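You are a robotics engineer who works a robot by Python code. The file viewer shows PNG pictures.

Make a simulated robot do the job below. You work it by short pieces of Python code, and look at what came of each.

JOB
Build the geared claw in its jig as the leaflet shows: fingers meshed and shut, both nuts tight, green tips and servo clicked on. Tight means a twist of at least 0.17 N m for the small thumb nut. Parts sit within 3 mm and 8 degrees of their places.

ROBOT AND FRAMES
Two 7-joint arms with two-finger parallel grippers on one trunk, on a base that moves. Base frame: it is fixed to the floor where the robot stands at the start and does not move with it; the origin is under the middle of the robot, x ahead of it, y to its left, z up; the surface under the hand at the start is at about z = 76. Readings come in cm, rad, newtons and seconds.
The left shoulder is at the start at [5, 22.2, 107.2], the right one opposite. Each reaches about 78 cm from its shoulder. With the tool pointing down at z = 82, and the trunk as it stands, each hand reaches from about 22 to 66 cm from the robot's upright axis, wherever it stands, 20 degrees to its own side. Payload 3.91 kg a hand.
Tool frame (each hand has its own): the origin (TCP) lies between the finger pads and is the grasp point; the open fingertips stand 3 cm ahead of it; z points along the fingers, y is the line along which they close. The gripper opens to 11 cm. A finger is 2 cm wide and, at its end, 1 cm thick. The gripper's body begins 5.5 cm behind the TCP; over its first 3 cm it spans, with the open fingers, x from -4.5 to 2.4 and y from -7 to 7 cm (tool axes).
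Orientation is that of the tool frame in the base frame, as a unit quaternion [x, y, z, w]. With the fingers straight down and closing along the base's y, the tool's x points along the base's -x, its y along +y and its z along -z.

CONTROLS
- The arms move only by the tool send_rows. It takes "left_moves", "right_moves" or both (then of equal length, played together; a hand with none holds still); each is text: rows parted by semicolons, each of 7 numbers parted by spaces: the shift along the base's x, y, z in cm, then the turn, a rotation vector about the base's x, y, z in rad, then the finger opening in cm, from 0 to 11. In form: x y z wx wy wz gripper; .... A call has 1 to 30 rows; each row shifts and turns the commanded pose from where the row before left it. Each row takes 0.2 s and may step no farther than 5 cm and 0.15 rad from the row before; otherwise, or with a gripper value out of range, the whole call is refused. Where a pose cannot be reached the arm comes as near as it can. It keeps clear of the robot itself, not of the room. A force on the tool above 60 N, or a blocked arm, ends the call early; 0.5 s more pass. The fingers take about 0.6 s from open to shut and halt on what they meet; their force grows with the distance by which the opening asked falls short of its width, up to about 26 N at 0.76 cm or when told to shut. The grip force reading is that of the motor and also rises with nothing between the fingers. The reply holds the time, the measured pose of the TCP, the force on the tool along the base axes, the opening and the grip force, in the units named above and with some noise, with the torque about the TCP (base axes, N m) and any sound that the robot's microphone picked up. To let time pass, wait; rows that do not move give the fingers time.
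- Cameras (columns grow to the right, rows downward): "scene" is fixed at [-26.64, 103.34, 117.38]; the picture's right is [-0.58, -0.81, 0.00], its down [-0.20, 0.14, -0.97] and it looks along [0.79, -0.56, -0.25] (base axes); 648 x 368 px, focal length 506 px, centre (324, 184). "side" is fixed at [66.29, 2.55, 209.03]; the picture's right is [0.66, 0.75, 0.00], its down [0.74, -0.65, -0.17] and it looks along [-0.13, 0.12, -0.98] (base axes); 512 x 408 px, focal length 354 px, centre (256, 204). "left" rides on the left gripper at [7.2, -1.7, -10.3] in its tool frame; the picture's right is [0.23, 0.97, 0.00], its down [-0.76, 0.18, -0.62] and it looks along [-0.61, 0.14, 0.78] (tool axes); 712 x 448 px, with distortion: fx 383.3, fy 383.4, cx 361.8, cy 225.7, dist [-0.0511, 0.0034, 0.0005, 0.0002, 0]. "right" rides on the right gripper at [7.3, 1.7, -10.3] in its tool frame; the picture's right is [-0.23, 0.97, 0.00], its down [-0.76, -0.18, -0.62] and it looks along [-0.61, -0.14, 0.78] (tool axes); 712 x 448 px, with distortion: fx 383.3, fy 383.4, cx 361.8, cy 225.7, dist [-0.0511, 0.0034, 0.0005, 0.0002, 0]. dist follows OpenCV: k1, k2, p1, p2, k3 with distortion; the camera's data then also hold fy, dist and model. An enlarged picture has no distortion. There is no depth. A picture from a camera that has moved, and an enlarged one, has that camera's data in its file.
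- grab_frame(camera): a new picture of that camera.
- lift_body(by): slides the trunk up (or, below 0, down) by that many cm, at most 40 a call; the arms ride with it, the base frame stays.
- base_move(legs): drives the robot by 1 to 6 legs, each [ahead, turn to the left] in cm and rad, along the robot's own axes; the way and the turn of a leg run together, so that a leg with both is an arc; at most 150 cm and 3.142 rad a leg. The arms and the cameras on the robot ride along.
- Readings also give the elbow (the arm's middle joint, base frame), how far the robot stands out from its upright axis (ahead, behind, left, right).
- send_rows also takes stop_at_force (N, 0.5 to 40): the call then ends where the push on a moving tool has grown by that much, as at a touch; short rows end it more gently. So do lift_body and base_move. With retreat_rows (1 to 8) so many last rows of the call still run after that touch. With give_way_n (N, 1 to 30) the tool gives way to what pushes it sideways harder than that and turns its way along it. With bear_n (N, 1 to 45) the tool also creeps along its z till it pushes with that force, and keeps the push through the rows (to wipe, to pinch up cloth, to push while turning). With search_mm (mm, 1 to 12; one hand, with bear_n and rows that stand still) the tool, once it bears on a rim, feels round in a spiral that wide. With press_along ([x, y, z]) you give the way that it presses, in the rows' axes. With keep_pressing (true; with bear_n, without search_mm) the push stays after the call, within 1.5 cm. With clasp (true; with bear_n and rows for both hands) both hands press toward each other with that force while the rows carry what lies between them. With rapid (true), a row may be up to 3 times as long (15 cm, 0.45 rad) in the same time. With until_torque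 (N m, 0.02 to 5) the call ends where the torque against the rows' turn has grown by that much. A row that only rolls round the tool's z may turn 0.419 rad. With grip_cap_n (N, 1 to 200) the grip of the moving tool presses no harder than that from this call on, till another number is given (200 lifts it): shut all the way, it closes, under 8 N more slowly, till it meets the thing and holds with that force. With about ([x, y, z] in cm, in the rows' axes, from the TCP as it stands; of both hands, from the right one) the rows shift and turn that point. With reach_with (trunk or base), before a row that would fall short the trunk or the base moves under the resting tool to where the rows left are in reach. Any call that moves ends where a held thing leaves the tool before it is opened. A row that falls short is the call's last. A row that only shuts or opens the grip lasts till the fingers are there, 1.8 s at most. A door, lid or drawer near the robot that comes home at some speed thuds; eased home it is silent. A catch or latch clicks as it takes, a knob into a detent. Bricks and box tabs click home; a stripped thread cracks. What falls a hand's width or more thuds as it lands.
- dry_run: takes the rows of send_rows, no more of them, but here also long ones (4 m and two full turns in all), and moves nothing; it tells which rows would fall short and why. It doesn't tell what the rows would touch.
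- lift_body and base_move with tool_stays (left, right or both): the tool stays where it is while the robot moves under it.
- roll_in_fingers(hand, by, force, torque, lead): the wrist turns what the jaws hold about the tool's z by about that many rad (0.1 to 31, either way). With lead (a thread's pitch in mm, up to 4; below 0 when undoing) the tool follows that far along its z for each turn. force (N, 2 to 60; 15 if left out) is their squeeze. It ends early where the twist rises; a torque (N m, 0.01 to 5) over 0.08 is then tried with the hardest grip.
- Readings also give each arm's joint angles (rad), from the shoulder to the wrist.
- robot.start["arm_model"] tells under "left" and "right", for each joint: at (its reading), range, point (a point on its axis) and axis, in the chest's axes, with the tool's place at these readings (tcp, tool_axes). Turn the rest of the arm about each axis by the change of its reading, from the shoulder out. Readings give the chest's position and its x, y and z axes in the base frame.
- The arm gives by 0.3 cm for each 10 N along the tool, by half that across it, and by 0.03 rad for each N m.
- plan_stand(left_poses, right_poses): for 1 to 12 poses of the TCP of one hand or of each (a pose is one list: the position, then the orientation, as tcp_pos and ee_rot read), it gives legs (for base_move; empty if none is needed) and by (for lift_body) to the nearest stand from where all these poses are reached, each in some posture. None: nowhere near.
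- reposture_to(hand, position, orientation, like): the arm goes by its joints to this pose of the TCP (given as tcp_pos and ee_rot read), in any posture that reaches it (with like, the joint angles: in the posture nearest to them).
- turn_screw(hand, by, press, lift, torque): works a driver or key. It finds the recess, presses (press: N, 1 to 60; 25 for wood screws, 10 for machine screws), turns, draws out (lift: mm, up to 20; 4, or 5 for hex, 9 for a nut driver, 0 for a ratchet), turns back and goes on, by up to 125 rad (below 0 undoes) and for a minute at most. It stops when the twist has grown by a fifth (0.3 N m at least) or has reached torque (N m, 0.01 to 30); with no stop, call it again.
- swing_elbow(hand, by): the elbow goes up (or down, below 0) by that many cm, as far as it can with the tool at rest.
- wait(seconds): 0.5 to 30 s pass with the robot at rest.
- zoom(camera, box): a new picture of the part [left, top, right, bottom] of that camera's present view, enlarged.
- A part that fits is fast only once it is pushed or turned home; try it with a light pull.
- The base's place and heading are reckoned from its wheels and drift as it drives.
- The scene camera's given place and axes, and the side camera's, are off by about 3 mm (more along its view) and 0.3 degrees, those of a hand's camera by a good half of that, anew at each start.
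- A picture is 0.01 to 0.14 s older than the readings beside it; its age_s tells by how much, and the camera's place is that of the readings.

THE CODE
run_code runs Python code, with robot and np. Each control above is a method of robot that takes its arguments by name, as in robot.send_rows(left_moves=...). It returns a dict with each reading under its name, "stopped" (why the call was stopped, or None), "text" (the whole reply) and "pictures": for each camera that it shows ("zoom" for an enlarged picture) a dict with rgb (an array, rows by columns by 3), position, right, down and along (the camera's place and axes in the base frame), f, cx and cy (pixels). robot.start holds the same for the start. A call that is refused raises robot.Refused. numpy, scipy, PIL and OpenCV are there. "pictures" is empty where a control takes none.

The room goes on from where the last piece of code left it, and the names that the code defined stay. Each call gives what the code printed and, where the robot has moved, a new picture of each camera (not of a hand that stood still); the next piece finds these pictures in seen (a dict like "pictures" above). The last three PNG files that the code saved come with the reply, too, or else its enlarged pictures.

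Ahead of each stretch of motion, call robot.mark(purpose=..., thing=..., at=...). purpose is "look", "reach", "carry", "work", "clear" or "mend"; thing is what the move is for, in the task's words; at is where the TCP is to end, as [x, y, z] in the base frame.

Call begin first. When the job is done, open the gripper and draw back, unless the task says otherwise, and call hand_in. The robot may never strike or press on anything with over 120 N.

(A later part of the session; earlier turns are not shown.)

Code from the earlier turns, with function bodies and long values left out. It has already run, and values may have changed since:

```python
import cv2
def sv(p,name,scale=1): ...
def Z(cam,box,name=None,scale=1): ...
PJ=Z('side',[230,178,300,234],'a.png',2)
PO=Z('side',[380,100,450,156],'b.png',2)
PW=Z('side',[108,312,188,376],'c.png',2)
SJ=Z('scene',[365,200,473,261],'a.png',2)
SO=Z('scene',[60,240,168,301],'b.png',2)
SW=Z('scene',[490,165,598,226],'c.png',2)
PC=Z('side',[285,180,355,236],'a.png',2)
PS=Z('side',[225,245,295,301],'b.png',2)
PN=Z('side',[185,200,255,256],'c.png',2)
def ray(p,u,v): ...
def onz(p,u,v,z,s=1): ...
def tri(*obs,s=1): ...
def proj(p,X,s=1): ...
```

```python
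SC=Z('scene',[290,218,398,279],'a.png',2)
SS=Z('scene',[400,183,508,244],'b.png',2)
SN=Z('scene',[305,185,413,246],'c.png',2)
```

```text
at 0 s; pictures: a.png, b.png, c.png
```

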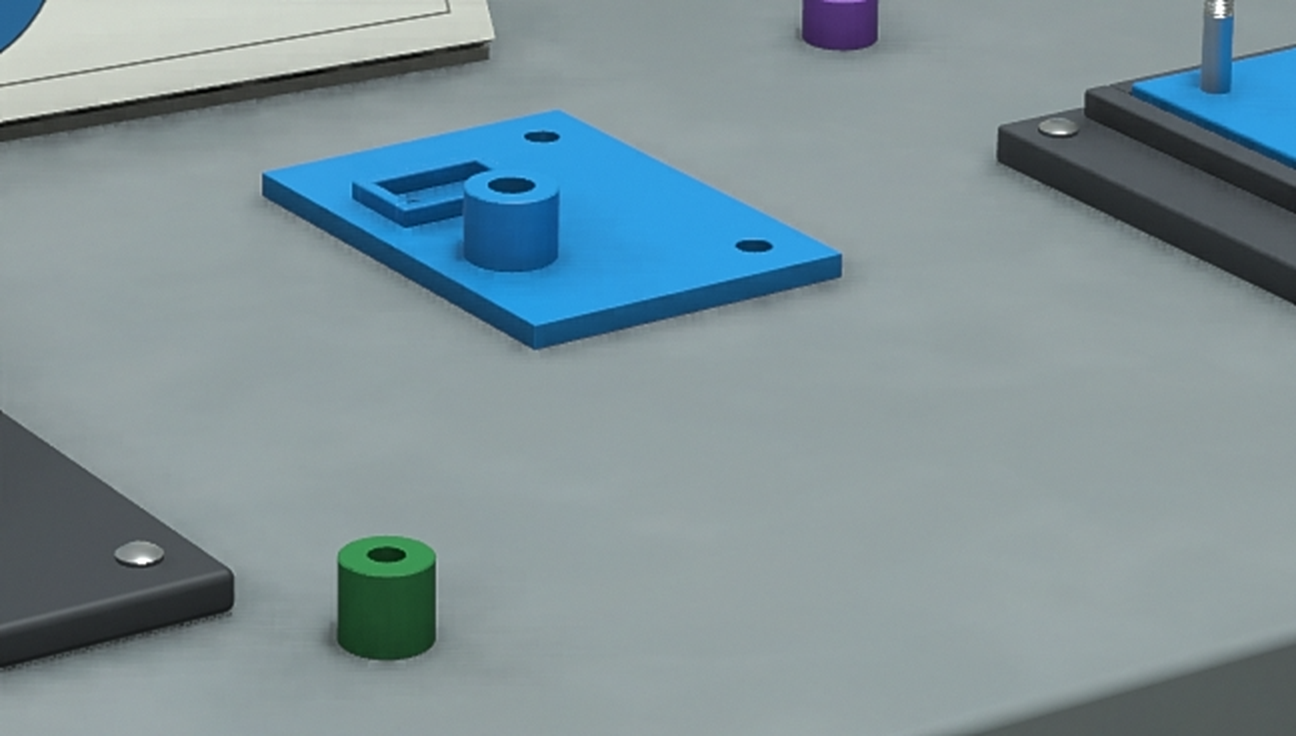

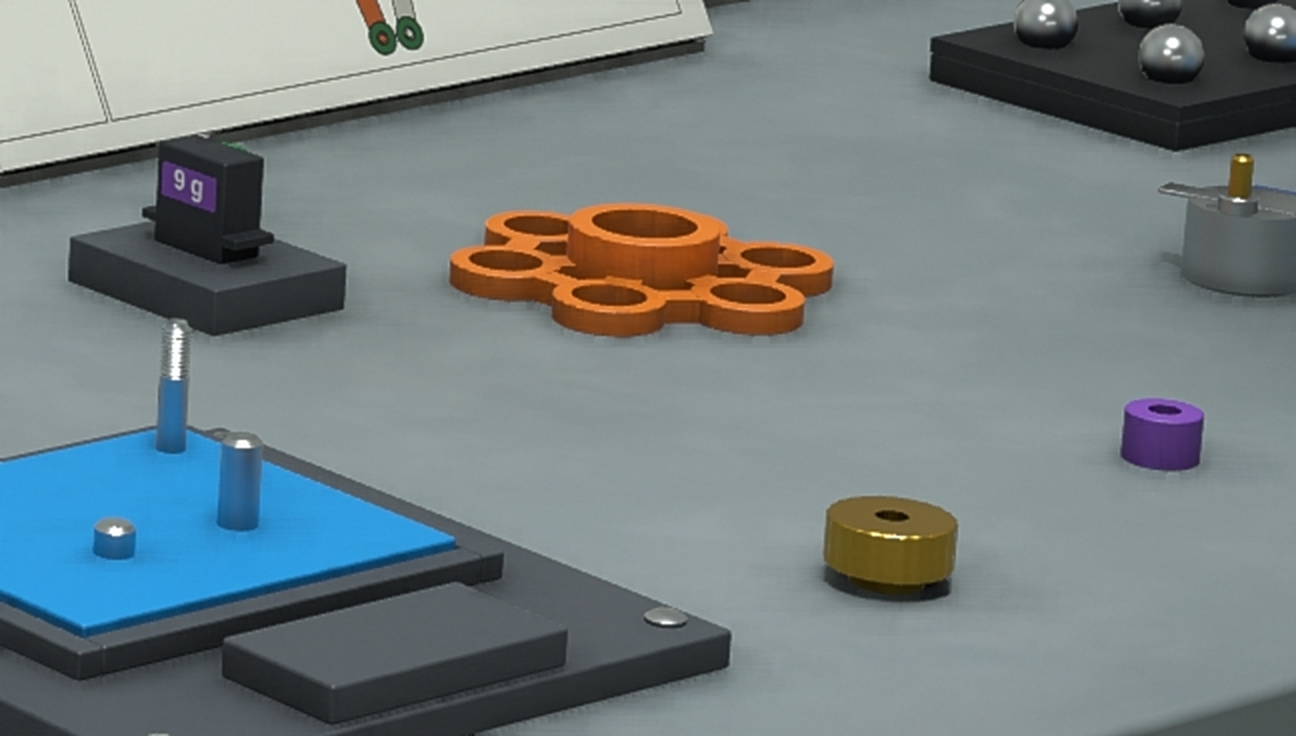

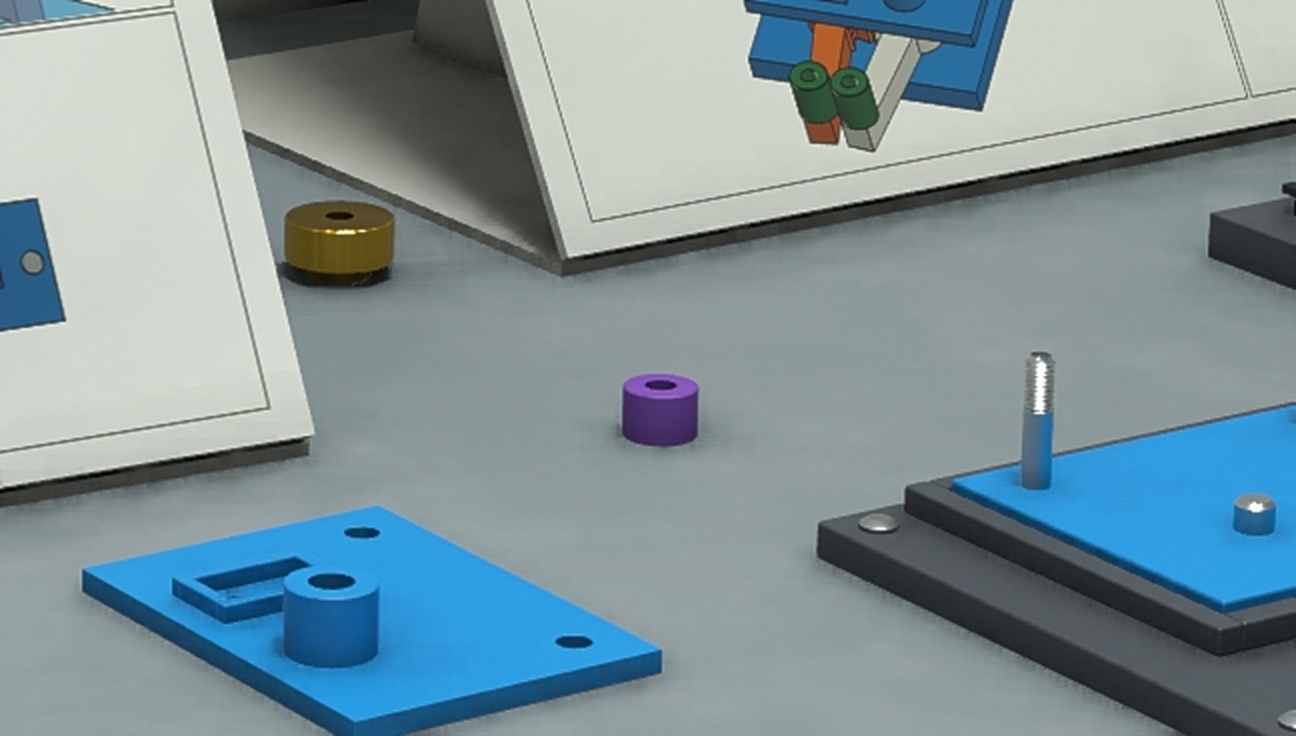

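```python
PG=Z('side',[285,120,355,176],'a.png',2)
PN2=Z('side',[290,225,360,281],'b.png',2)
PR=Z('side',[20,10,300,290],'c.png',2)
S0=robot.start['pictures']['side']; C0=robot.start['pictures']['scene']
print('cover', [ (n,*tri((PC,*a),(SC,*b),s=2)) for n,a,b in [('c1',(410,17),(535,325)),('c2',(207,180),(841,254)),('c3',(443,458),(560,110)),('c4',(645,296),(263,175)),('boss',(452,133),(511,185)),('h1',(272,183),(754,245)),('h2',(448,395),(542,136))]])
print('purple1',*tri((PC,242,706),(SN,660,385),s=2))
print('purple2',*tri((PN,352,571),(SS,1164,410),s=2))
print('nut1',*tri((PN,635,239),(SS,892,516),s=2))
print('servo top',*tri((PS,526,293),(SS,211,148),s=2))
print('green2',onz(PS,497,579,77.9,2))
print('white hole',onz(PW,373,416,77.3,2),'peg',onz(PW,457,208,78.5,2))
print('nut3',*tri((PW,484,678),(SW,506,148),s=2))
for uv in [(45,331),(200,213),(300,139),(400,64),(480,4)]: print('edge',onz(S0,*uv,76.2))
for k in ('left','right'):
    p=robot.start['pictures'][k]; print({a:b for a,b in p.items() if a!='rgb'})
```

```text
cover [('c1', array([56.839, 40.554, 76.902]), [0.36455933492074727, 0.364559334920744]), ('c2', array([56.53 , 33.568, 76.876]), [0.3578065327272908, 0.3578065327272973]), ('c3', array([65.982, 33.144, 76.984]), [0.3500382393373057, 0.35003823933730044]), ('c4', array([66.365, 40.079, 76.905]), [0.3969465520916225, 0.396946552091604]), ('boss', array([59.919, 38.843, 78.353]), [0.358769765449495, 0.35876976544951095]), ('h1', array([57.706, 34.759, 76.957]), [0.34013885077698436, 0.3401388507769724]), ('h2', array([64.875, 34.391, 76.995]), [0.37573467191055615, 0.37573467191055077])]
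purple1 [67.286 24.759 77.631] [0.3647864238935568, 0.36478642389355886]
purple2 [47.47  -3.776 77.542] [0.2182225561247078, 0.2182225561246932]
nut1 [45.83   7.188 77.818] [0.24483646797291425, 0.2448364679728821]
servo top [67.321  4.414 80.098] [0.30025786040546965, 0.30025786040546115]
green2 [71.871 -0.947 77.9  ]
white hole [ 58.866 -46.915  77.3  ] peg [ 56.169 -41.348  78.5  ]
nut3 [ 66.417 -48.434  78.043] [0.19736837167048077, 0.19736837167047855]
edge [ 33.302 -69.215  76.2  ]
edge [37.25  -0.148 76.2  ]
edge [40.7   48.277 76.2  ]
edge [ 44.11  100.862  76.2  ]
edge [ 47.041 146.075  76.2  ]
{'position': array([ 16.57,  12.82, 120.29]), 'right': array([-0.229,  0.974, -0.002]), 'down': array([0.76 , 0.18 , 0.624]), 'along': array([ 0.608,  0.141, -0.781]), 'f': 383.3, 'cx': 361.8, 'cy': 225.7, 'fy': 383.4, 'dist': array([-0.051,  0.003,  0.001,  0.   ,  0.   ]), 'model': 'radial', 'age_s': 0.047}
{'position': array([ 32.52,  -5.44, 118.34]), 'right': array([0.228, 0.974, 0.   ]), 'down': array([ 0.762, -0.179,  0.622]), 'along': array([ 0.606, -0.141, -0.783]), 'f': 383.3, 'cx': 361.8, 'cy': 225.7, 'fy': 383.4, 'dist': array([-0.051,  0.003,  0.001,  0.   ,  0.   ]), 'model': 'radial', 'age_s': 0.034}
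at 0 s; pictures: a.png, b.png, c.png
```

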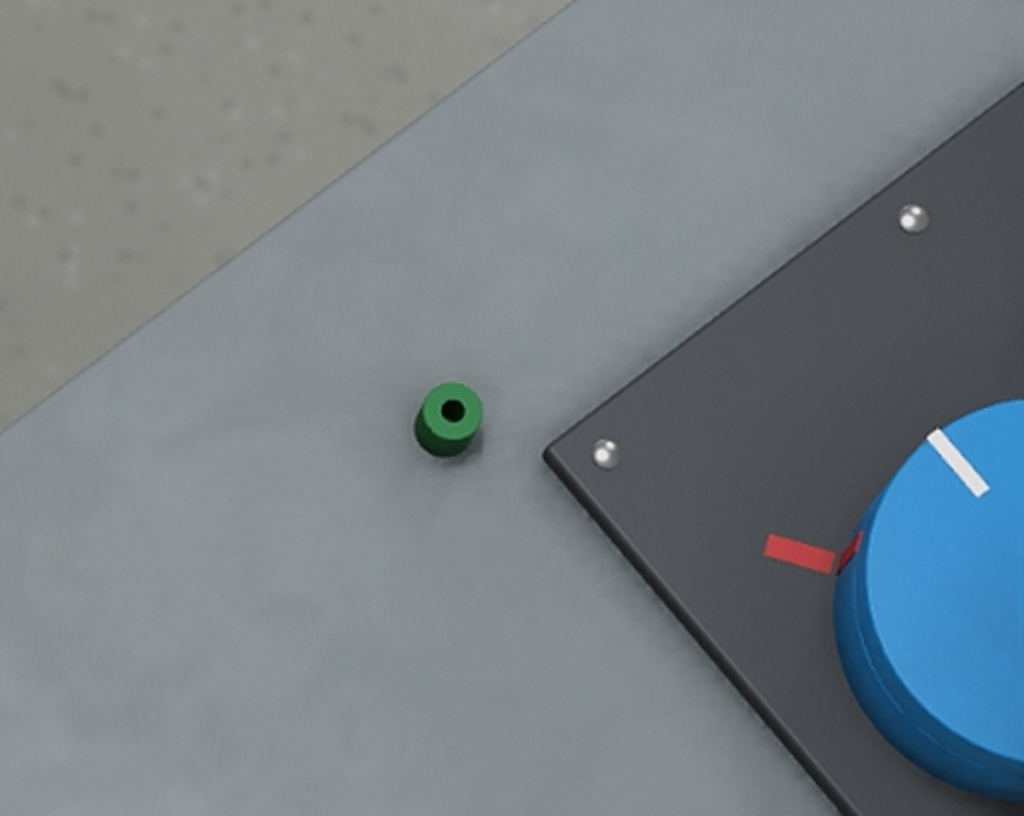

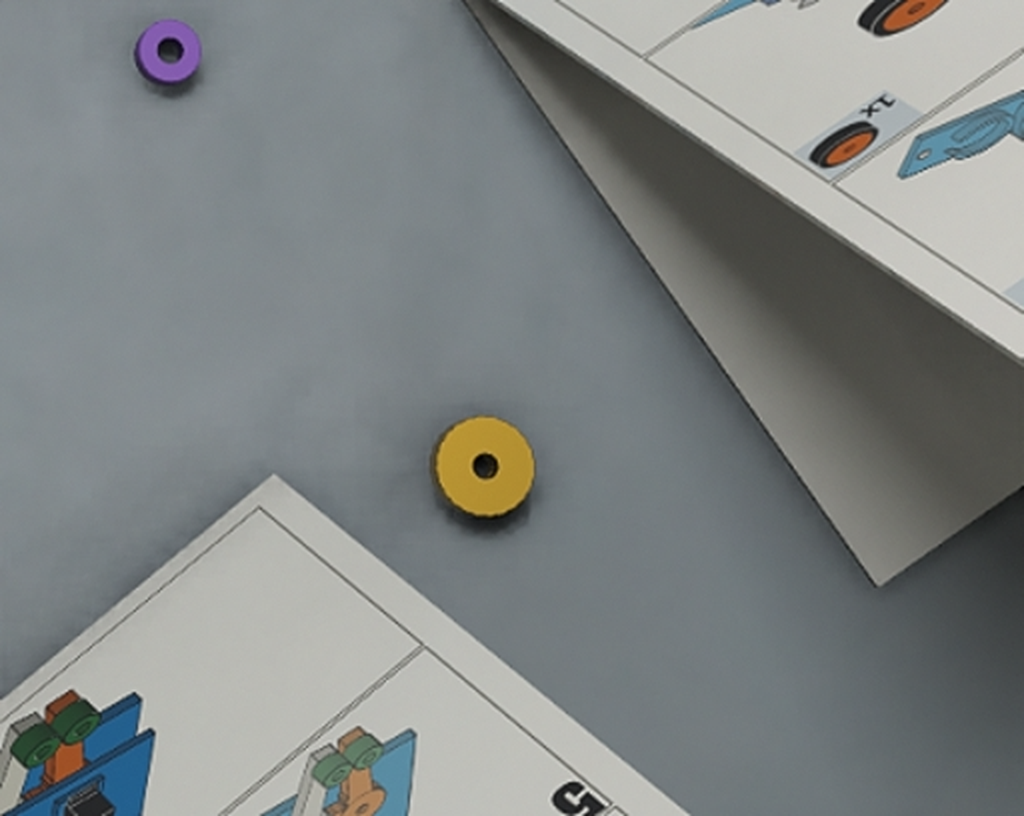

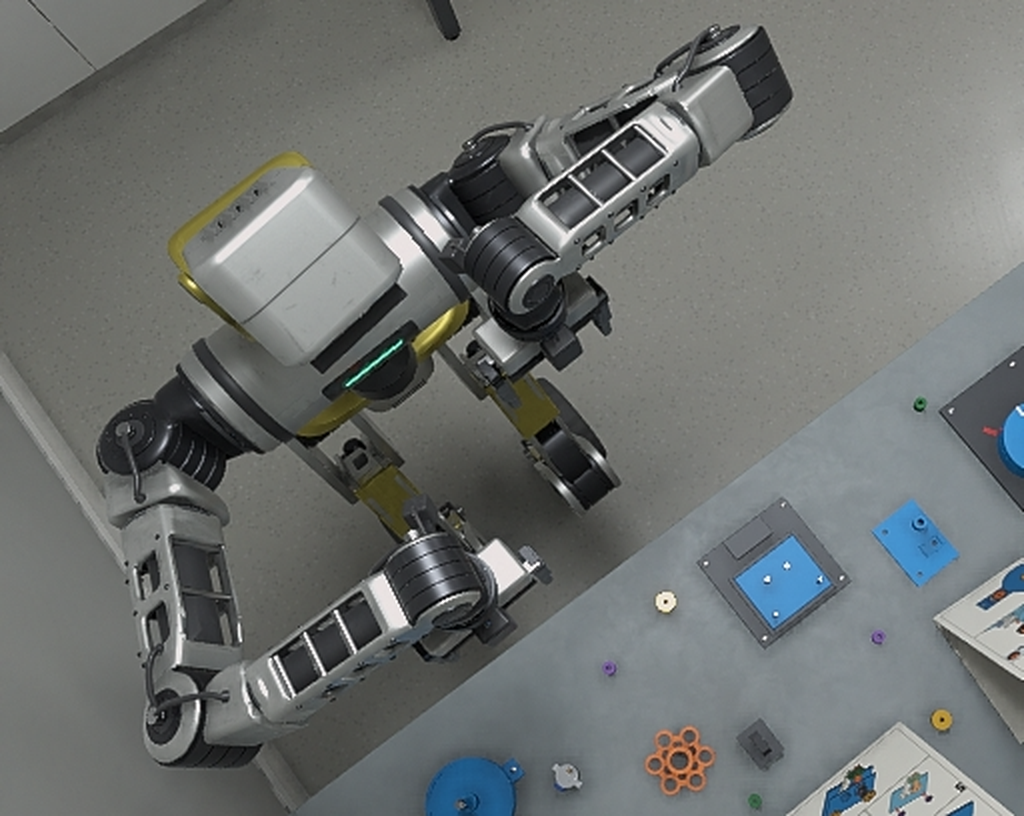

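```python
print('green1',*tri((PG,453,410),(SC,386,554),s=2))
print('nut2',*tri((PN2,485,466),(SN,339,215),s=2))
# leaflets
print('claw leaflet BL',*tri((PN2,274,475),(SN,566,258),s=2))
print('claw TL',*tri((S0,355.5,296),(C0,322.5,107)))
print('claw TR',*tri((S0,243,392),(C0,440,97)))
print('claw BR',*tri((S0,219.5,332),(C0,459,186)))
print('turn TR',*tri((S0,367,250),(C0,306,111)))
print('turn TL',*tri((S0,472,176),(C0,135,120)))
print('turn BR',*tri((S0,320,222),(C0,331,222)))
print('turn BL',*tri((S0,410,162),(C0,159,251)))
print('turn back foot',onz(PN2,877,586,76.2,2))
print('teach top',*tri((S0,394.5,143),(C0,238,93)))
print('teach top2',*tri((S0,381,125),(C0,253,95)))
print('red cube top',*tri((PO,240,247),(SO,920,440),s=2))
print('disc hub',*tri((PO,902,797),(SO,404,57),s=2))
for uv in [(585,510),(618,487),(530,440),(560,385)]: print('wheel',onz(PR,*uv,8,2))
for uv in [(0,352),(300,800),(0,128),(205,2),(452,38)]: print('floor',onz(PR,*uv,0,2))
Z('side',[300,60,512,280],'a.png',2)
Z('scene',[0,60,330,280],'b.png',2)
Z('scene',[330,180,648,368],'c.png',2)
```

```text
green1 [48.055 50.115 77.849] [0.36212636681681126, 0.36212636681681865]
nut2 [80.254 23.563 78.034] [0.3995849929220552, 0.3995849929220496]
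claw leaflet BL [76.978 19.532 77.12 ] [0.38622565427667976, 0.386225654276689]
claw TL [ 92.007  18.923 102.962] [0.3307985408094268, 0.3307985408094369]
claw TR [ 88.391 -23.534 104.193] [1.3553043446803381, 1.3553043446803632]
claw BR [ 75.093 -22.221  77.085] [0.2502269926155587, 0.25022699261554626]
turn TR [ 84.354  30.244 103.325] [0.1890720463526899, 0.18907204635266692]
turn TL [ 90.084  71.523 102.942] [0.6837000374634813, 0.6837000374635048]
turn BR [70.114 31.783 76.852] [0.3781253773300473, 0.37812537733005125]
turn BL [75.867 73.502 77.021] [0.057243991181840384, 0.05724399118186618]
turn back foot [88.964 28.927 76.2  ]
teach top [ 66.706  57.309 109.796] [0.611790007435766, 0.6117900074357484]
teach top2 [ 59.986  57.825 109.988] [0.2642043170908654, 0.26420431709085973]
red cube top [59.669 81.983 79.235] [0.5001184761210934, 0.5001184761211294]
disc hub [82.008 84.482 78.725] [0.5670309999971626, 0.5670309999971626]
wheel [9.973 9.372 8.   ]
wheel [10.725 17.37   8.   ]
wheel [-8.529 10.347  8.   ]
wheel [-13.491  22.337   8.   ]
floor [-101.526  -61.821   -0.   ]
floor [ 15.553 -70.367   0.   ]
floor [-145.256  -32.006   -0.   ]
floor [-140.581   20.875    0.   ]
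floor [-96.187  57.325   0.   ]
at 0 s; pictures: a.png, b.png, c.png
```

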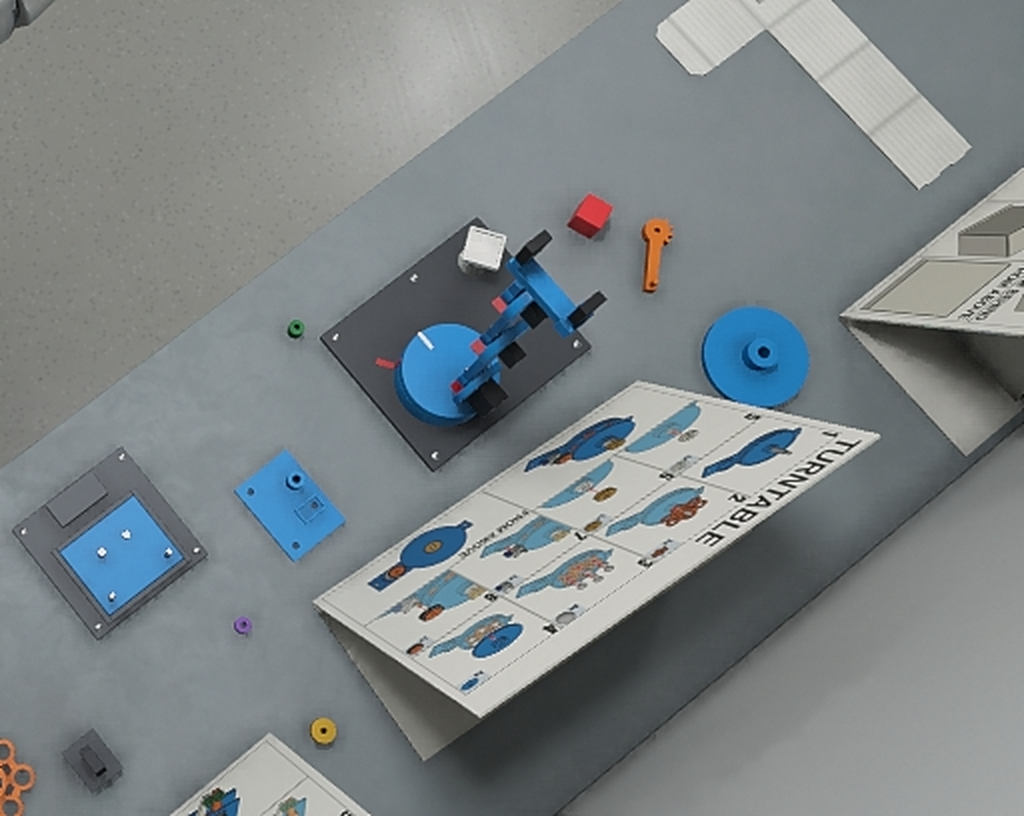

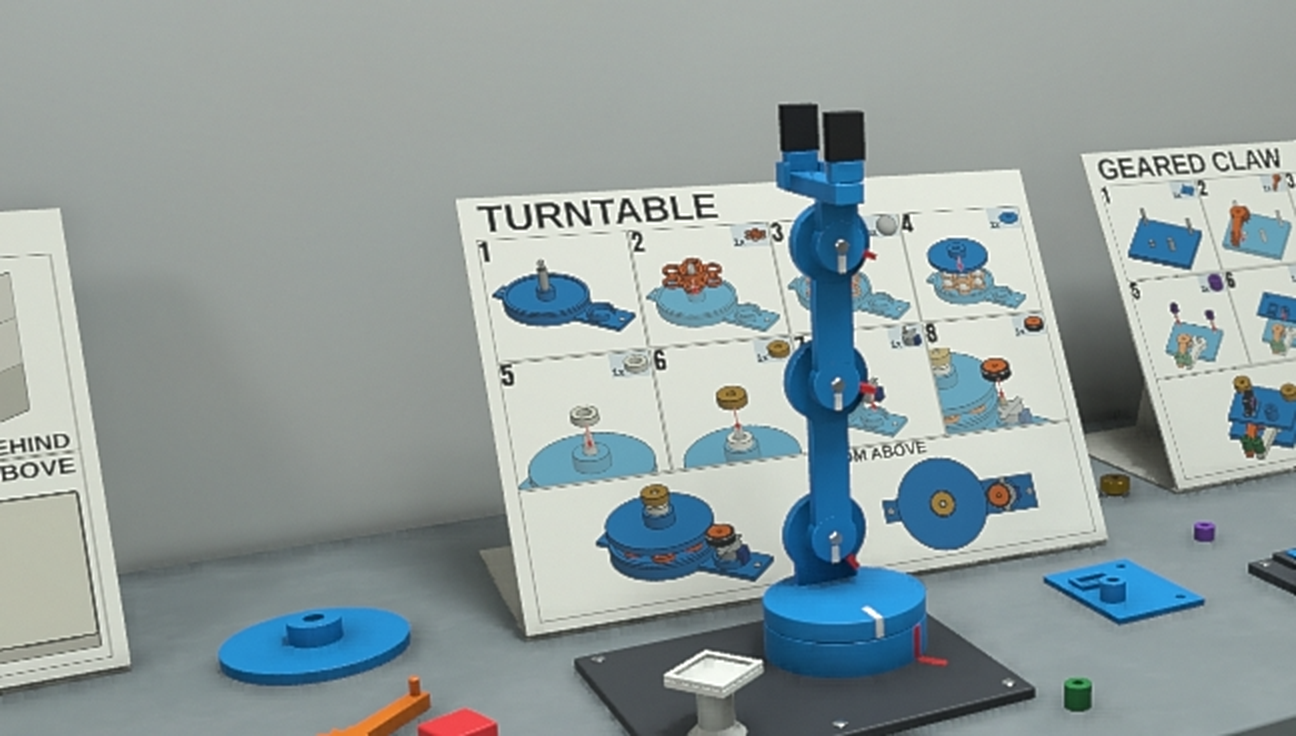

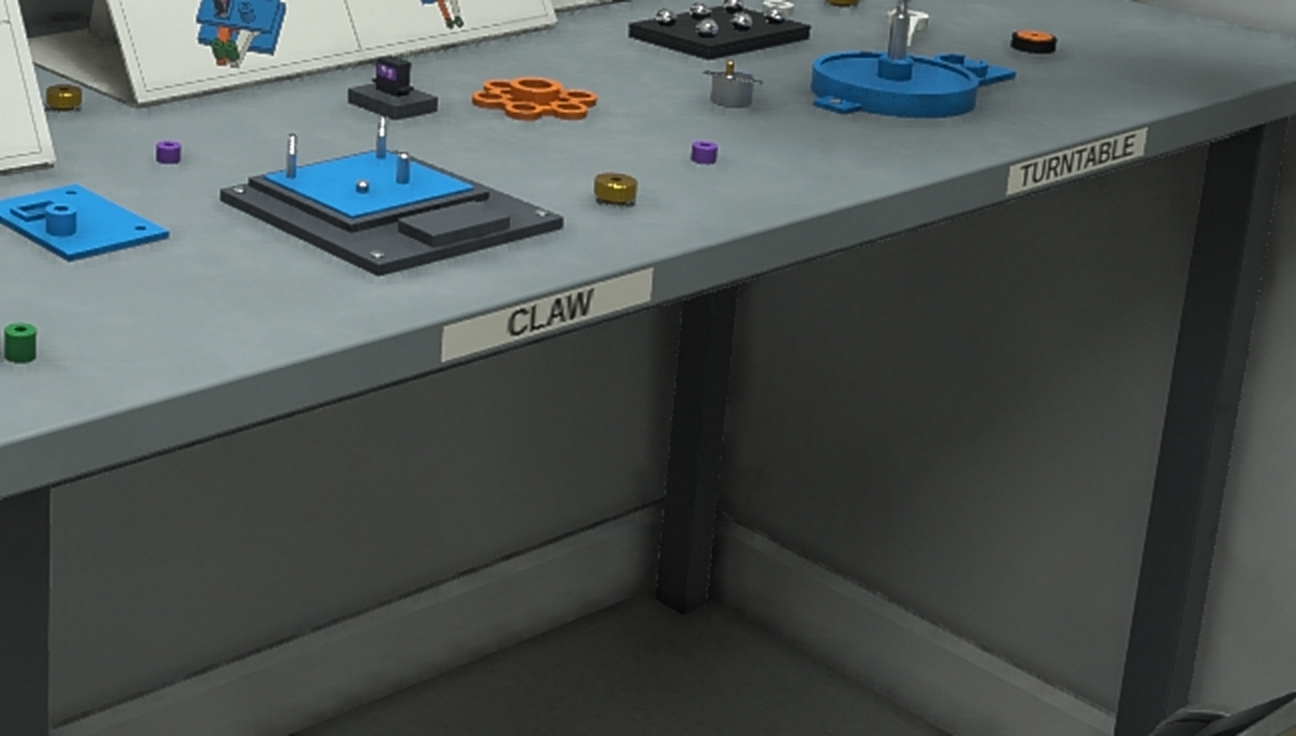

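```python
PB=Z('side',[80,85,215,215],'a.png',2)
for uv in [(405,402),(420,385),(460,325),(315,433),(380,365),(450,380),(500,400)]:
    print(uv,[onz(PR,*uv,z,2)[:2] for z in (115,105,95,85,76)])
from scipy.spatial.transform import Rotation as Rot
from scipy.optimize import least_squares
AM=robot.start['arm_model']
def fk(h,q):
    m=AM[h]; R=np.eye(3); t=np.zeros(3); pts=[]
    for i in range(7):
        p=np.array(m['point'][i]); a=np.array(m['axis'][i]); a=a/np.linalg.norm(a)
        pts.append(R@p+t)
        Ri=Rot.from_rotvec(a*(q[i]-m['at'][i])).as_matrix()
        t=R@(p-Ri@p)+t; R=R@Ri
    return R@np.array(m['tcp'])+t, R@np.array(m['tool_axes']).T, np.array(pts)
for j4 in (0.035,0.1,0.2,0.3,0.4,0.5,0.6,0.8,2.5):
    q=list(AM['left']['at']); q[3]=j4; _,_,P=fk('left',q); print(j4,np.linalg.norm(P[5]-P[1]))
R0=np.array([[-1,0,0],[0,1,0],[0,0,-1.]])
def Ry(yaw): return Rot.from_rotvec([0,0,yaw]).as_matrix()@R0
def pose(p,yaw): return list(map(float,p))+list(map(float,Rot.from_matrix(Ry(yaw)).as_quat()))
r=robot.plan_stand(left_poses=[pose([67.2,84.3,79.3],0.67),pose([80.3,23.6,79.4],0),pose([50,21.6,81],-1.5)],right_poses=[pose([57.6,-44.3,79.3],0.45),pose([50,19.3,81],1.4),pose([71.9,-1,79.5],0)])
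print(r['text'])
r=robot.plan_stand(left_poses=[pose([80.3,23.6,79.4],0)]);print(r['text'])
r=robot.plan_stand(left_poses=[pose([86,23.6,79.4],0)]);print(r['text'])
r=robot.plan_stand(left_poses=[pose([90,23.6,79.4],0)],right_poses=[pose([87,-20,79.4],0)]);print(r['text'])
```

```text
(405, 402) [array([20.509, -0.343]), array([15.64 , -0.651]), array([10.771, -0.959]), array([ 5.903, -1.266]), array([ 1.521, -1.543])]
(420, 385) [array([20.121,  1.781]), array([15.211,  1.699]), array([10.301,  1.617]), array([5.391, 1.535]), array([0.972, 1.462])]
(460, 325) [array([17.908,  8.444]), array([12.762,  9.07 ]), array([7.617, 9.697]), array([ 2.471, 10.324]), array([-2.16 , 10.888])]
(315, 433) [array([17.282, -8.632]), array([12.07 , -9.821]), array([  6.858, -11.01 ]), array([  1.646, -12.199]), array([ -3.044, -13.27 ])]
(380, 365) [array([16.005,  0.154]), array([10.657, -0.101]), array([ 5.309, -0.356]), array([-0.039, -0.611]), array([-4.852, -0.84 ])]
(450, 380) [array([21.626,  4.242]), array([16.876,  4.422]), array([12.126,  4.602]), array([7.376, 4.782]), array([3.101, 4.943])]
(500, 400) [array([26.343,  6.564]), array([22.095,  6.991]), array([17.846,  7.418]), array([13.598,  7.845]), array([9.774, 8.229])]
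0.035 58.62706819494516
0.1 58.69274799411913
0.2 58.672778701543955
0.3 58.50619688376991
0.4 58.19341924207182
0.5 57.73522819420498
0.6 57.13276993677992
0.8 55.50143756035127
2.5 22.280664752491024
legs: [[0.0, 0.644], [37.5, 0.0], [0.0, -0.906]]
by: -20.0
legs: [[22.5, 0.0], [0.0, -0.262]]
by: -10.0
legs: [[22.5, 0.0], [0.0, -1.047]]
by: -20.0
legs: None
by: None
at 0 s; pictures: scene, side, a.png
```

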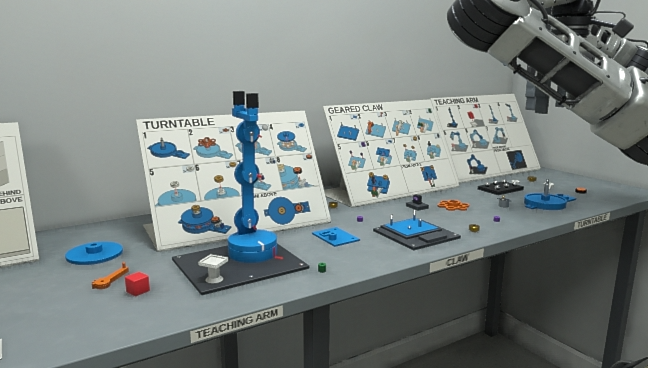

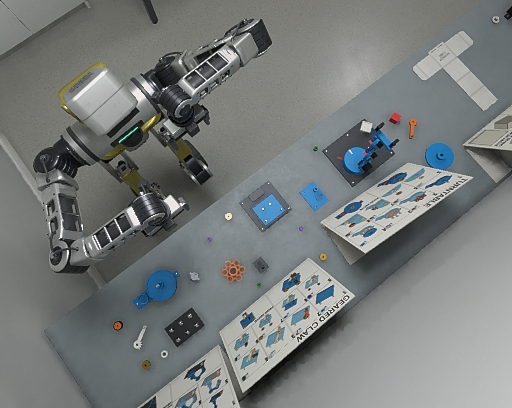

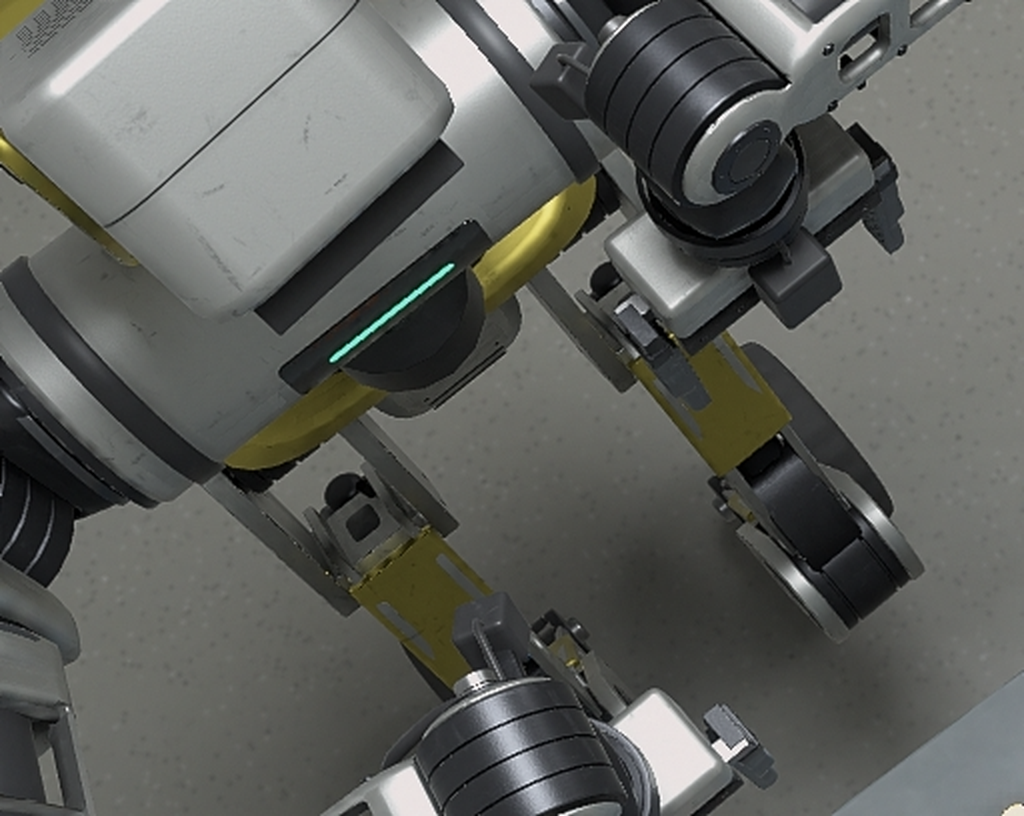

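```python
ps=[]
for i in range(12):
    r=robot.grab_frame(camera='right'); p=r['pictures']['right']; ps.append(np.r_[p['position'],p['along'],p['right']])
print(r.keys(), r['text']); ps=np.array(ps); print(ps.mean(0),ps.std(0))
RJ=Z('right',[545,0,712,150],'a.png',2)
LJ=Z('left',[290,165,470,285],'b.png',2)
RW=Z('right',[40,90,290,290],'c.png',2)
print({k:v for k,v in RJ.items() if k!='rgb'})
```

```text
dict_keys(['stopped', 'text', 'taken', 'pictures']) taken
[ 32.52   -5.44  118.34    0.606  -0.141  -0.783   0.228   0.974   0.   ] [0. 0. 0. 0. 0. 0. 0. 0. 0.]
{'position': array([ 32.52,  -5.44, 118.34]), 'right': array([0.228, 0.974, 0.   ]), 'down': array([ 0.762, -0.179,  0.622]), 'along': array([ 0.606, -0.141, -0.783]), 'f': 1047.9, 'cx': -354.2, 'cy': 658.7, 'age_s': 0.034}
at 0 s; pictures: a.png, b.png, c.png
```

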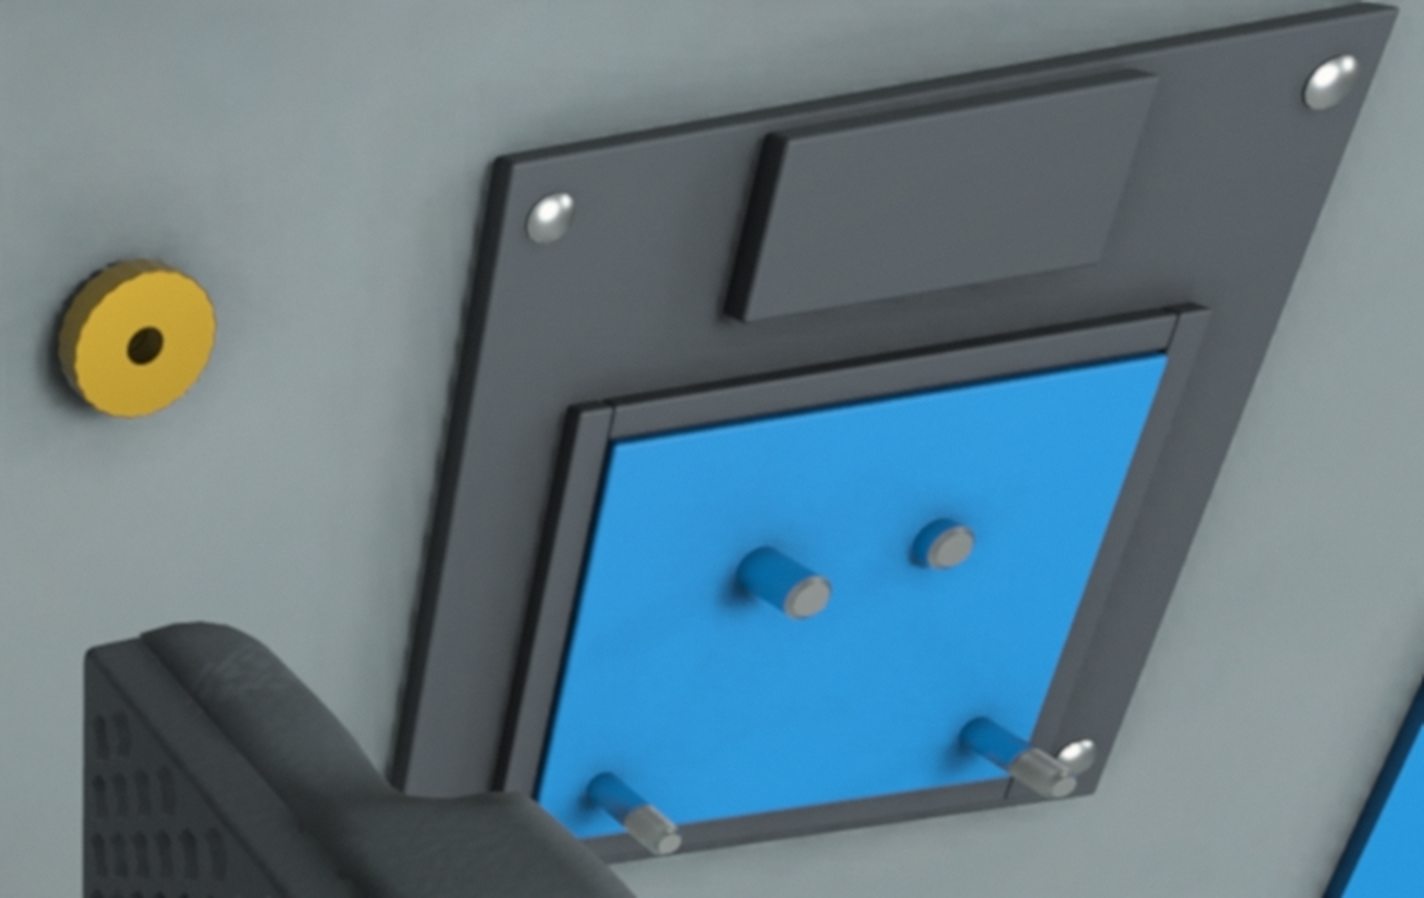

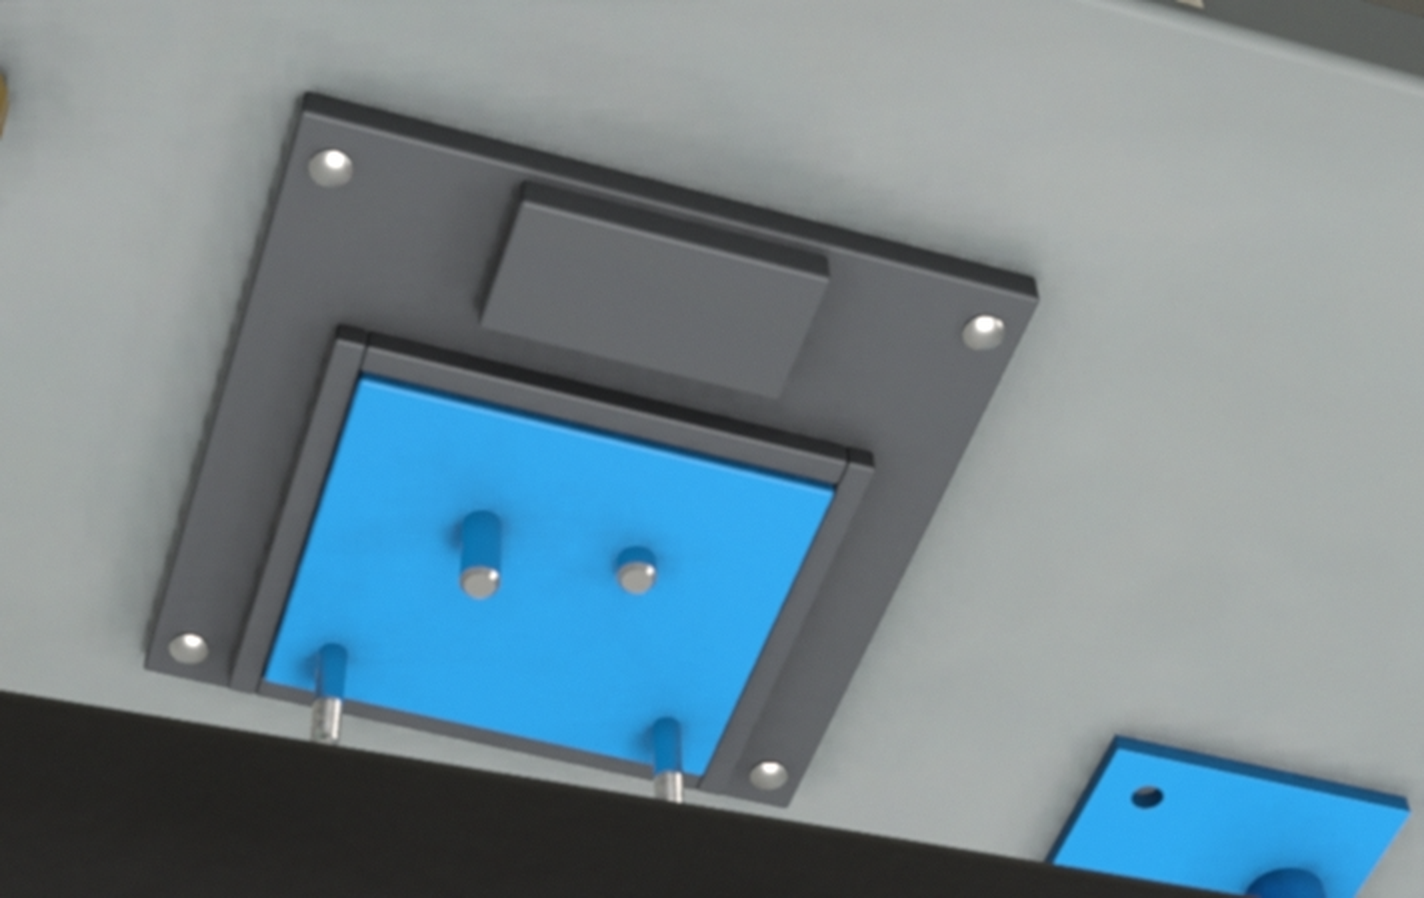

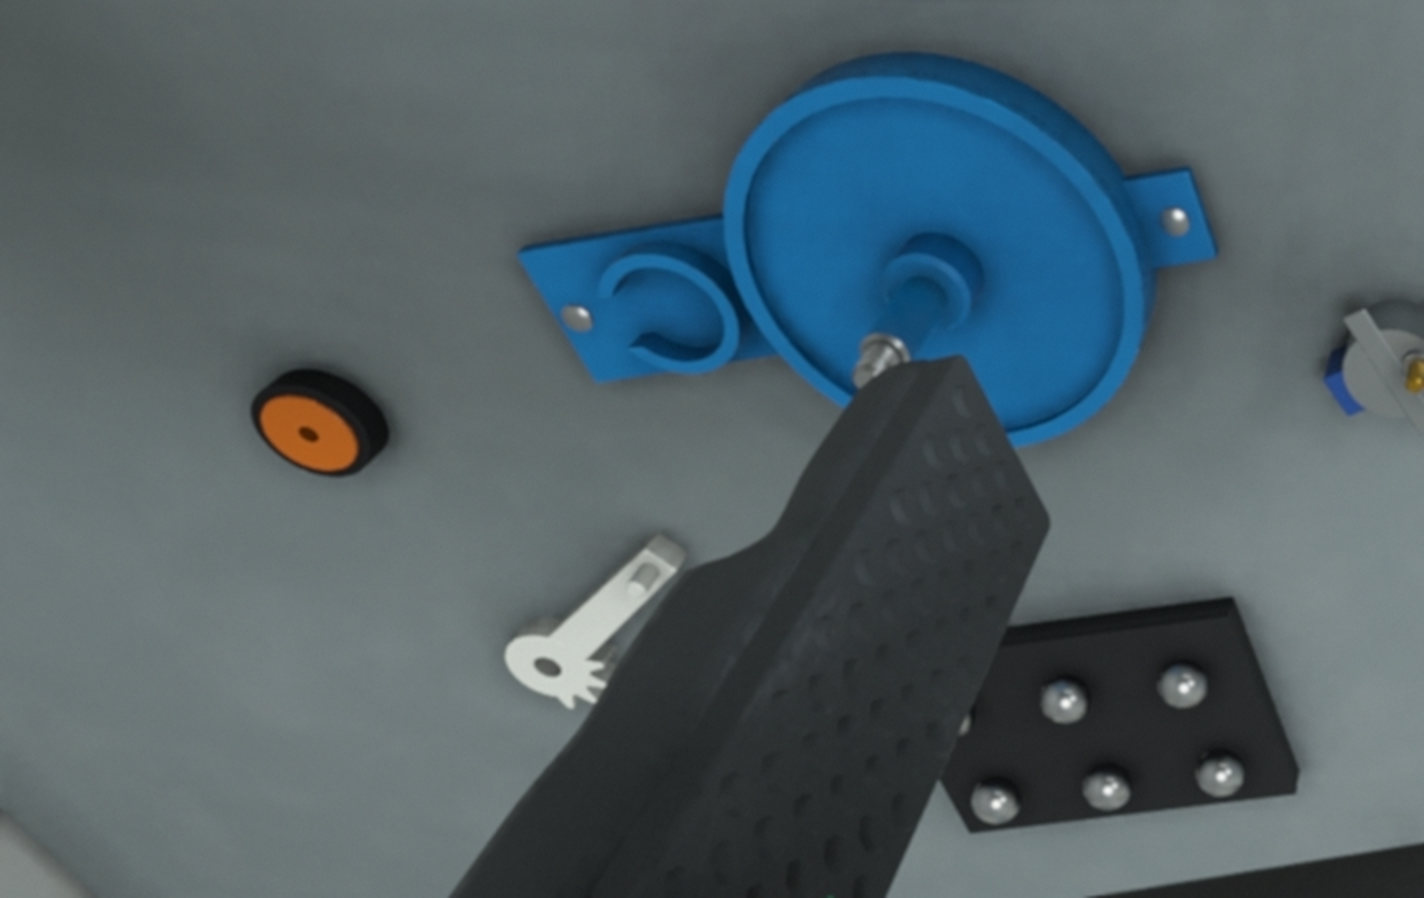

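```python
OBS=[]  # (shot, cam, pic, name, u, v, epoch)
def add(shot,cam,p,d,s=2,ep=0):
    q={k:v for k,v in p.items() if k!='rgb'}
    for n,(u,v) in d.items(): OBS.append((shot,cam,q,n,u/s,v/s,ep))
add('side','side',PJ,dict(jnl=(566,35),jnr=(136,362),jfl=(905,455),pnl=(612,226),pnr=(325,450),pfl=(808,471),pfr=(519,697),pinS=(584,381),pinL=(488,447),stL=(752,447),stR=(528,621),dnl=(447,130),dnr=(268,266),dfl=(514,214),dfr=(335,349)))
add('scene','scene',SJ,dict(jnl=(583,572),jnr=(1150,428),jfl=(99,345),pnl=(503,424),pnr=(875,336),pfl=(233,301),pinS=(535,318),pinL=(661,233),stL=(320,175),stR=(596,118),dnl=(752,484),dnr=(986,425),dfl=(643,436)))
add('r0','right',RJ,dict(jnl=(1397,10),jnr=(511,164),jfl=(1095,793),pnl=(1167,355),pnr=(615,443),pinS=(951,547),pinL=(808,598),stL=(1062,784),stR=(668,841),dnl=(1158,75),dnr=(785,139),dfr=(746,321),nut1=(145,345)))
add('l0','left',LJ,dict(jnl=(1039,297),jnr=(302,110),jfl=(788,806),pnl=(834,491),pnr=(361,378),pfr=(265,680),pinS=(636,578),pinL=(479,584),dnl=(830,276),dnr=(521,198),c2=(1117,750),c1=(1408,811),h1=(1147,797)))
add('r0','right',RW,dict(whole=(547,666),wpeg=(637,588),wheel=(308,434)))
add('side','side',PW,dict(whole=(373,416),wpeg=(457,208),wheel=(124,177),nut3=(484,678),washer=(719,537)))
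add('scene','scene',SW,dict(wheel=(1095,289),nut3=(506,148),washer=(308,193)))
add('side','side',PO,dict(ohole=(484,321),opeg=(479,522),disc=(902,797)))
add('scene','scene',SO,dict(ohole=(508,496),opeg=(765,270),disc=(404,57)))
add('side','side',PC,dict(c1=(410,17),c2=(207,180),c3=(443,458),c4=(645,296),boss=(452,133),h1=(272,183),h2=(448,395),pur1=(242,706)))
add('scene','scene',SC,dict(c1=(535,325),c2=(841,254),c3=(560,110),c4=(263,175),boss=(511,185),h1=(754,245),h2=(542,136),gr1=(386,554)))
add('scene','scene',SN,dict(pur1=(660,385),nut2=(339,215)))
add('side','side',PN,dict(pur2=(352,571),nut1=(635,239)))
add('scene','scene',SS,dict(pur2=(1164,410),nut1=(892,516),servo=(211,148),cage=(645,222)))
add('side','side',PS,dict(servo=(526,293),cage=(122,378),gr2=(497,579)))
add('side','side',PG,dict(gr1=(453,410))); add('side','side',PN2,dict(nut2=(485,466)))
RS=Z('right',[375,150,555,270],'a.png',2)
LS=Z('left',[560,250,712,360],'b.png',2)
def Rof(p):
    R=np.stack([p['right'],p['down'],p['along']],1).astype(float); U,_,V=np.linalg.svd(R); return U@V
SAMEZ=[['jnl','jnr','jfl'],['pnl','pnr','pfl','pfr'],['dnl','dnr','dfl','dfr'],['stL','stR'],['c1','c2','c3','c4','h1','h2'],['pur1','pur2'],['nut1','nut2'],['gr1','gr2'],['ohole','whole'],['opeg','wpeg']]
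def campose(p,e,sh=None,od=None):
    R=Rof(p); o=np.array(p['position'],float)
    o=o+R@e[:3]; R=R@Rot.from_rotvec(e[3:]).as_matrix()
    if sh is not None: o=o+sh[:3]; R=Rot.from_rotvec(sh[3:]).as_matrix()@R
    if od is not None:
        Q=Rot.from_rotvec([0,0,od[2]]).as_matrix(); c=np.array([22,22,0.]); o=Q@(o-c)+c+np.r_[od[:2],0]; R=Q@R
    return o,R
def BA(verbose=True):
    names=sorted({o[3] for o in OBS if len({x[0] for x in OBS if x[3]==o[3]})>1})
    shots=sorted({o[0] for o in OBS if o[1] in('left','right')}); cams=['scene','side','left','right']
    ob=[o for o in OBS if o[3] in names]
    X0=np.array([tri(*[(o[2],o[4],o[5]) for o in ob if o[3]==n])[0] for n in names])
    x0=np.r_[np.zeros(24+3+6*len(shots)),X0.ravel()]
    groups={}
    for o in ob: groups.setdefault(o[0],[]).append(o)
    def res(x):
        E=x[:24].reshape(4,6); od=x[24:27]; S=x[27:27+6*len(shots)].reshape(-1,6); X=x[27+6*len(shots):].reshape(-1,3); out=[]
        for s,g in groups.items():
            cam=g[0][1]; hand=cam in('left','right')
            o,R=campose(g[0][2],E[cams.index(cam)],S[shots.index(s)] if hand else None,od if (hand and g[0][6]) else None)
            c=(X[[names.index(k[3]) for k in g]]-o)@R
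            for k,cc in zip(g,c):
                p=k[2]; out+=[(cc[0]/cc[2]*p['f']+p['cx']-k[4])/0.7,(cc[1]/cc[2]*p['f']+p['cy']-k[5])/0.7]
        for i in range(4): out+=list(E[i]/(np.array([.3,.3,.6,.0052,.0052,.0052])*(1 if i<2 else .55)))
        out+=list(od/np.array([1.5,1.5,.03]))+list((S/np.array([.05,.05,.05,.0015,.0015,.0015])).ravel())
        for gz in SAMEZ:
            z=[X[names.index(n),2] for n in gz if n in names]
            if len(z)>1: out+=list((np.array(z)-np.mean(z))/0.015)
        return np.array(out)
    s=least_squares(res,x0,x_scale='jac'); x=s.x
    sd=np.sqrt(np.diag(np.linalg.inv(s.jac.T@s.jac)))
    global EC,OD,MAP,SH
    EC=dict(zip(cams,x[:24].reshape(4,6))); OD=x[24:27]; SH=dict(zip(shots,x[27:27+6*len(shots)].reshape(-1,6))); MAP=dict(zip(names,x[27+6*len(shots):].reshape(-1,3)))
    if verbose:
        print('rms',np.sqrt(np.mean(s.fun**2)),'od',OD,sd[24:27])
        for c in cams: print(c,EC[c][:3],np.degrees(EC[c][3:]))
        for k in SH: print(k,SH[k][:3],np.degrees(SH[k][3:]))
        for i,n in enumerate(names): print(n,MAP[n],sd[27+6*len(shots)+3*i:][:3])
        i=0
        for sh,g in groups.items():
            for k in g:
                if np.hypot(*s.fun[i:i+2])>2.5: print('outlier',sh,k[3],s.fun[i:i+2])
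                i+=2
BA()
```

```text
rms 0.46051357143218047 od [-0.  0. -0.] [1.5  1.5  0.03]
scene [-0.058  0.286  0.183] [-0.237  0.176 -0.222]
side [ 0.142 -0.136 -0.01 ] [0.106 0.045 0.066]
left [-0.162  0.085 -0.421] [0.013 0.008 0.05 ]
right [ 0.069 -0.079  0.035] [ 0.194 -0.027 -0.087]
l0 [ 0.003 -0.014  0.012] [ 0.009  0.006 -0.01 ]
r0 [-0.004  0.007 -0.005] [-0.008  0.057  0.014]
boss [59.565 39.136 77.815] [0.199 0.173 0.227]
c1 [56.494 40.831 76.384] [0.194 0.174 0.229]
c2 [56.159 33.886 76.382] [0.193 0.16  0.229]
c3 [65.642 33.406 76.389] [0.212 0.168 0.23 ]
c4 [66.02  40.355 76.376] [0.213 0.181 0.23 ]
cage [61.826 -4.345 77.422] [0.213 0.151 0.234]
dfl [47.799 23.865 77.45 ] [0.18  0.14  0.226]
dfr [47.422 18.002 77.452] [0.179 0.133 0.226]
disc [81.848 84.681 78.149] [0.261 0.315 0.227]
dnl [44.904 24.048 77.445] [0.174 0.136 0.225]
dnr [44.524 18.129 77.444] [0.174 0.13  0.225]
gr1 [47.678 50.447 77.418] [0.185 0.19  0.226]
h1 [57.363 35.038 76.396] [0.195 0.163 0.229]
h2 [64.542 34.66  76.393] [0.21  0.169 0.23 ]
jfl [59.209 27.348 76.661] [0.199 0.151 0.228]
jnl [44.987 28.24  76.66 ] [0.175 0.142 0.228]
jnr [44.066 13.962 76.657] [0.174 0.128 0.228]
nut1 [45.433  7.507 77.329] [0.178 0.129 0.229]
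nut2 [79.975 23.765 77.332] [0.247 0.167 0.23 ]
nut3 [ 66.052 -48.399  77.358] [0.255 0.257 0.247]
ohole [65.204 86.818 76.906] [0.23  0.308 0.228]
opeg [69.118 81.95  77.97 ] [0.233 0.296 0.225]
pfl [57.875 25.013 77.467] [0.196 0.148 0.226]
pfr [57.321 15.532 77.468] [0.198 0.139 0.226]
pinL [52.152 19.007 79.305] [0.184 0.135 0.222]
pinS [52.34 22.18 78.11] [0.185 0.139 0.225]
pnl [49.768 25.557 77.467] [0.181 0.141 0.226]
pnr [49.168 16.044 77.461] [0.181 0.132 0.226]
pur1 [66.95  25.014 77.016] [0.215 0.156 0.23 ]
pur2 [47.064 -3.504 77.015] [0.186 0.144 0.23 ]
servo [66.983  4.626 79.442] [0.219 0.146 0.229]
stL [56.655 23.924 80.214] [0.191 0.144 0.221]
stR [56.204 16.741 80.216] [0.191 0.137 0.221]
washer [ 67.497 -41.472  76.764] [0.253 0.236 0.247]
wheel [ 49.065 -47.82   77.172] [0.221 0.251 0.238]
whole [ 58.658 -46.639  76.911] [0.237 0.249 0.229]
wpeg [ 55.922 -41.076  77.962] [0.226 0.231 0.226]
at 0 s; pictures: a.png, b.png
```

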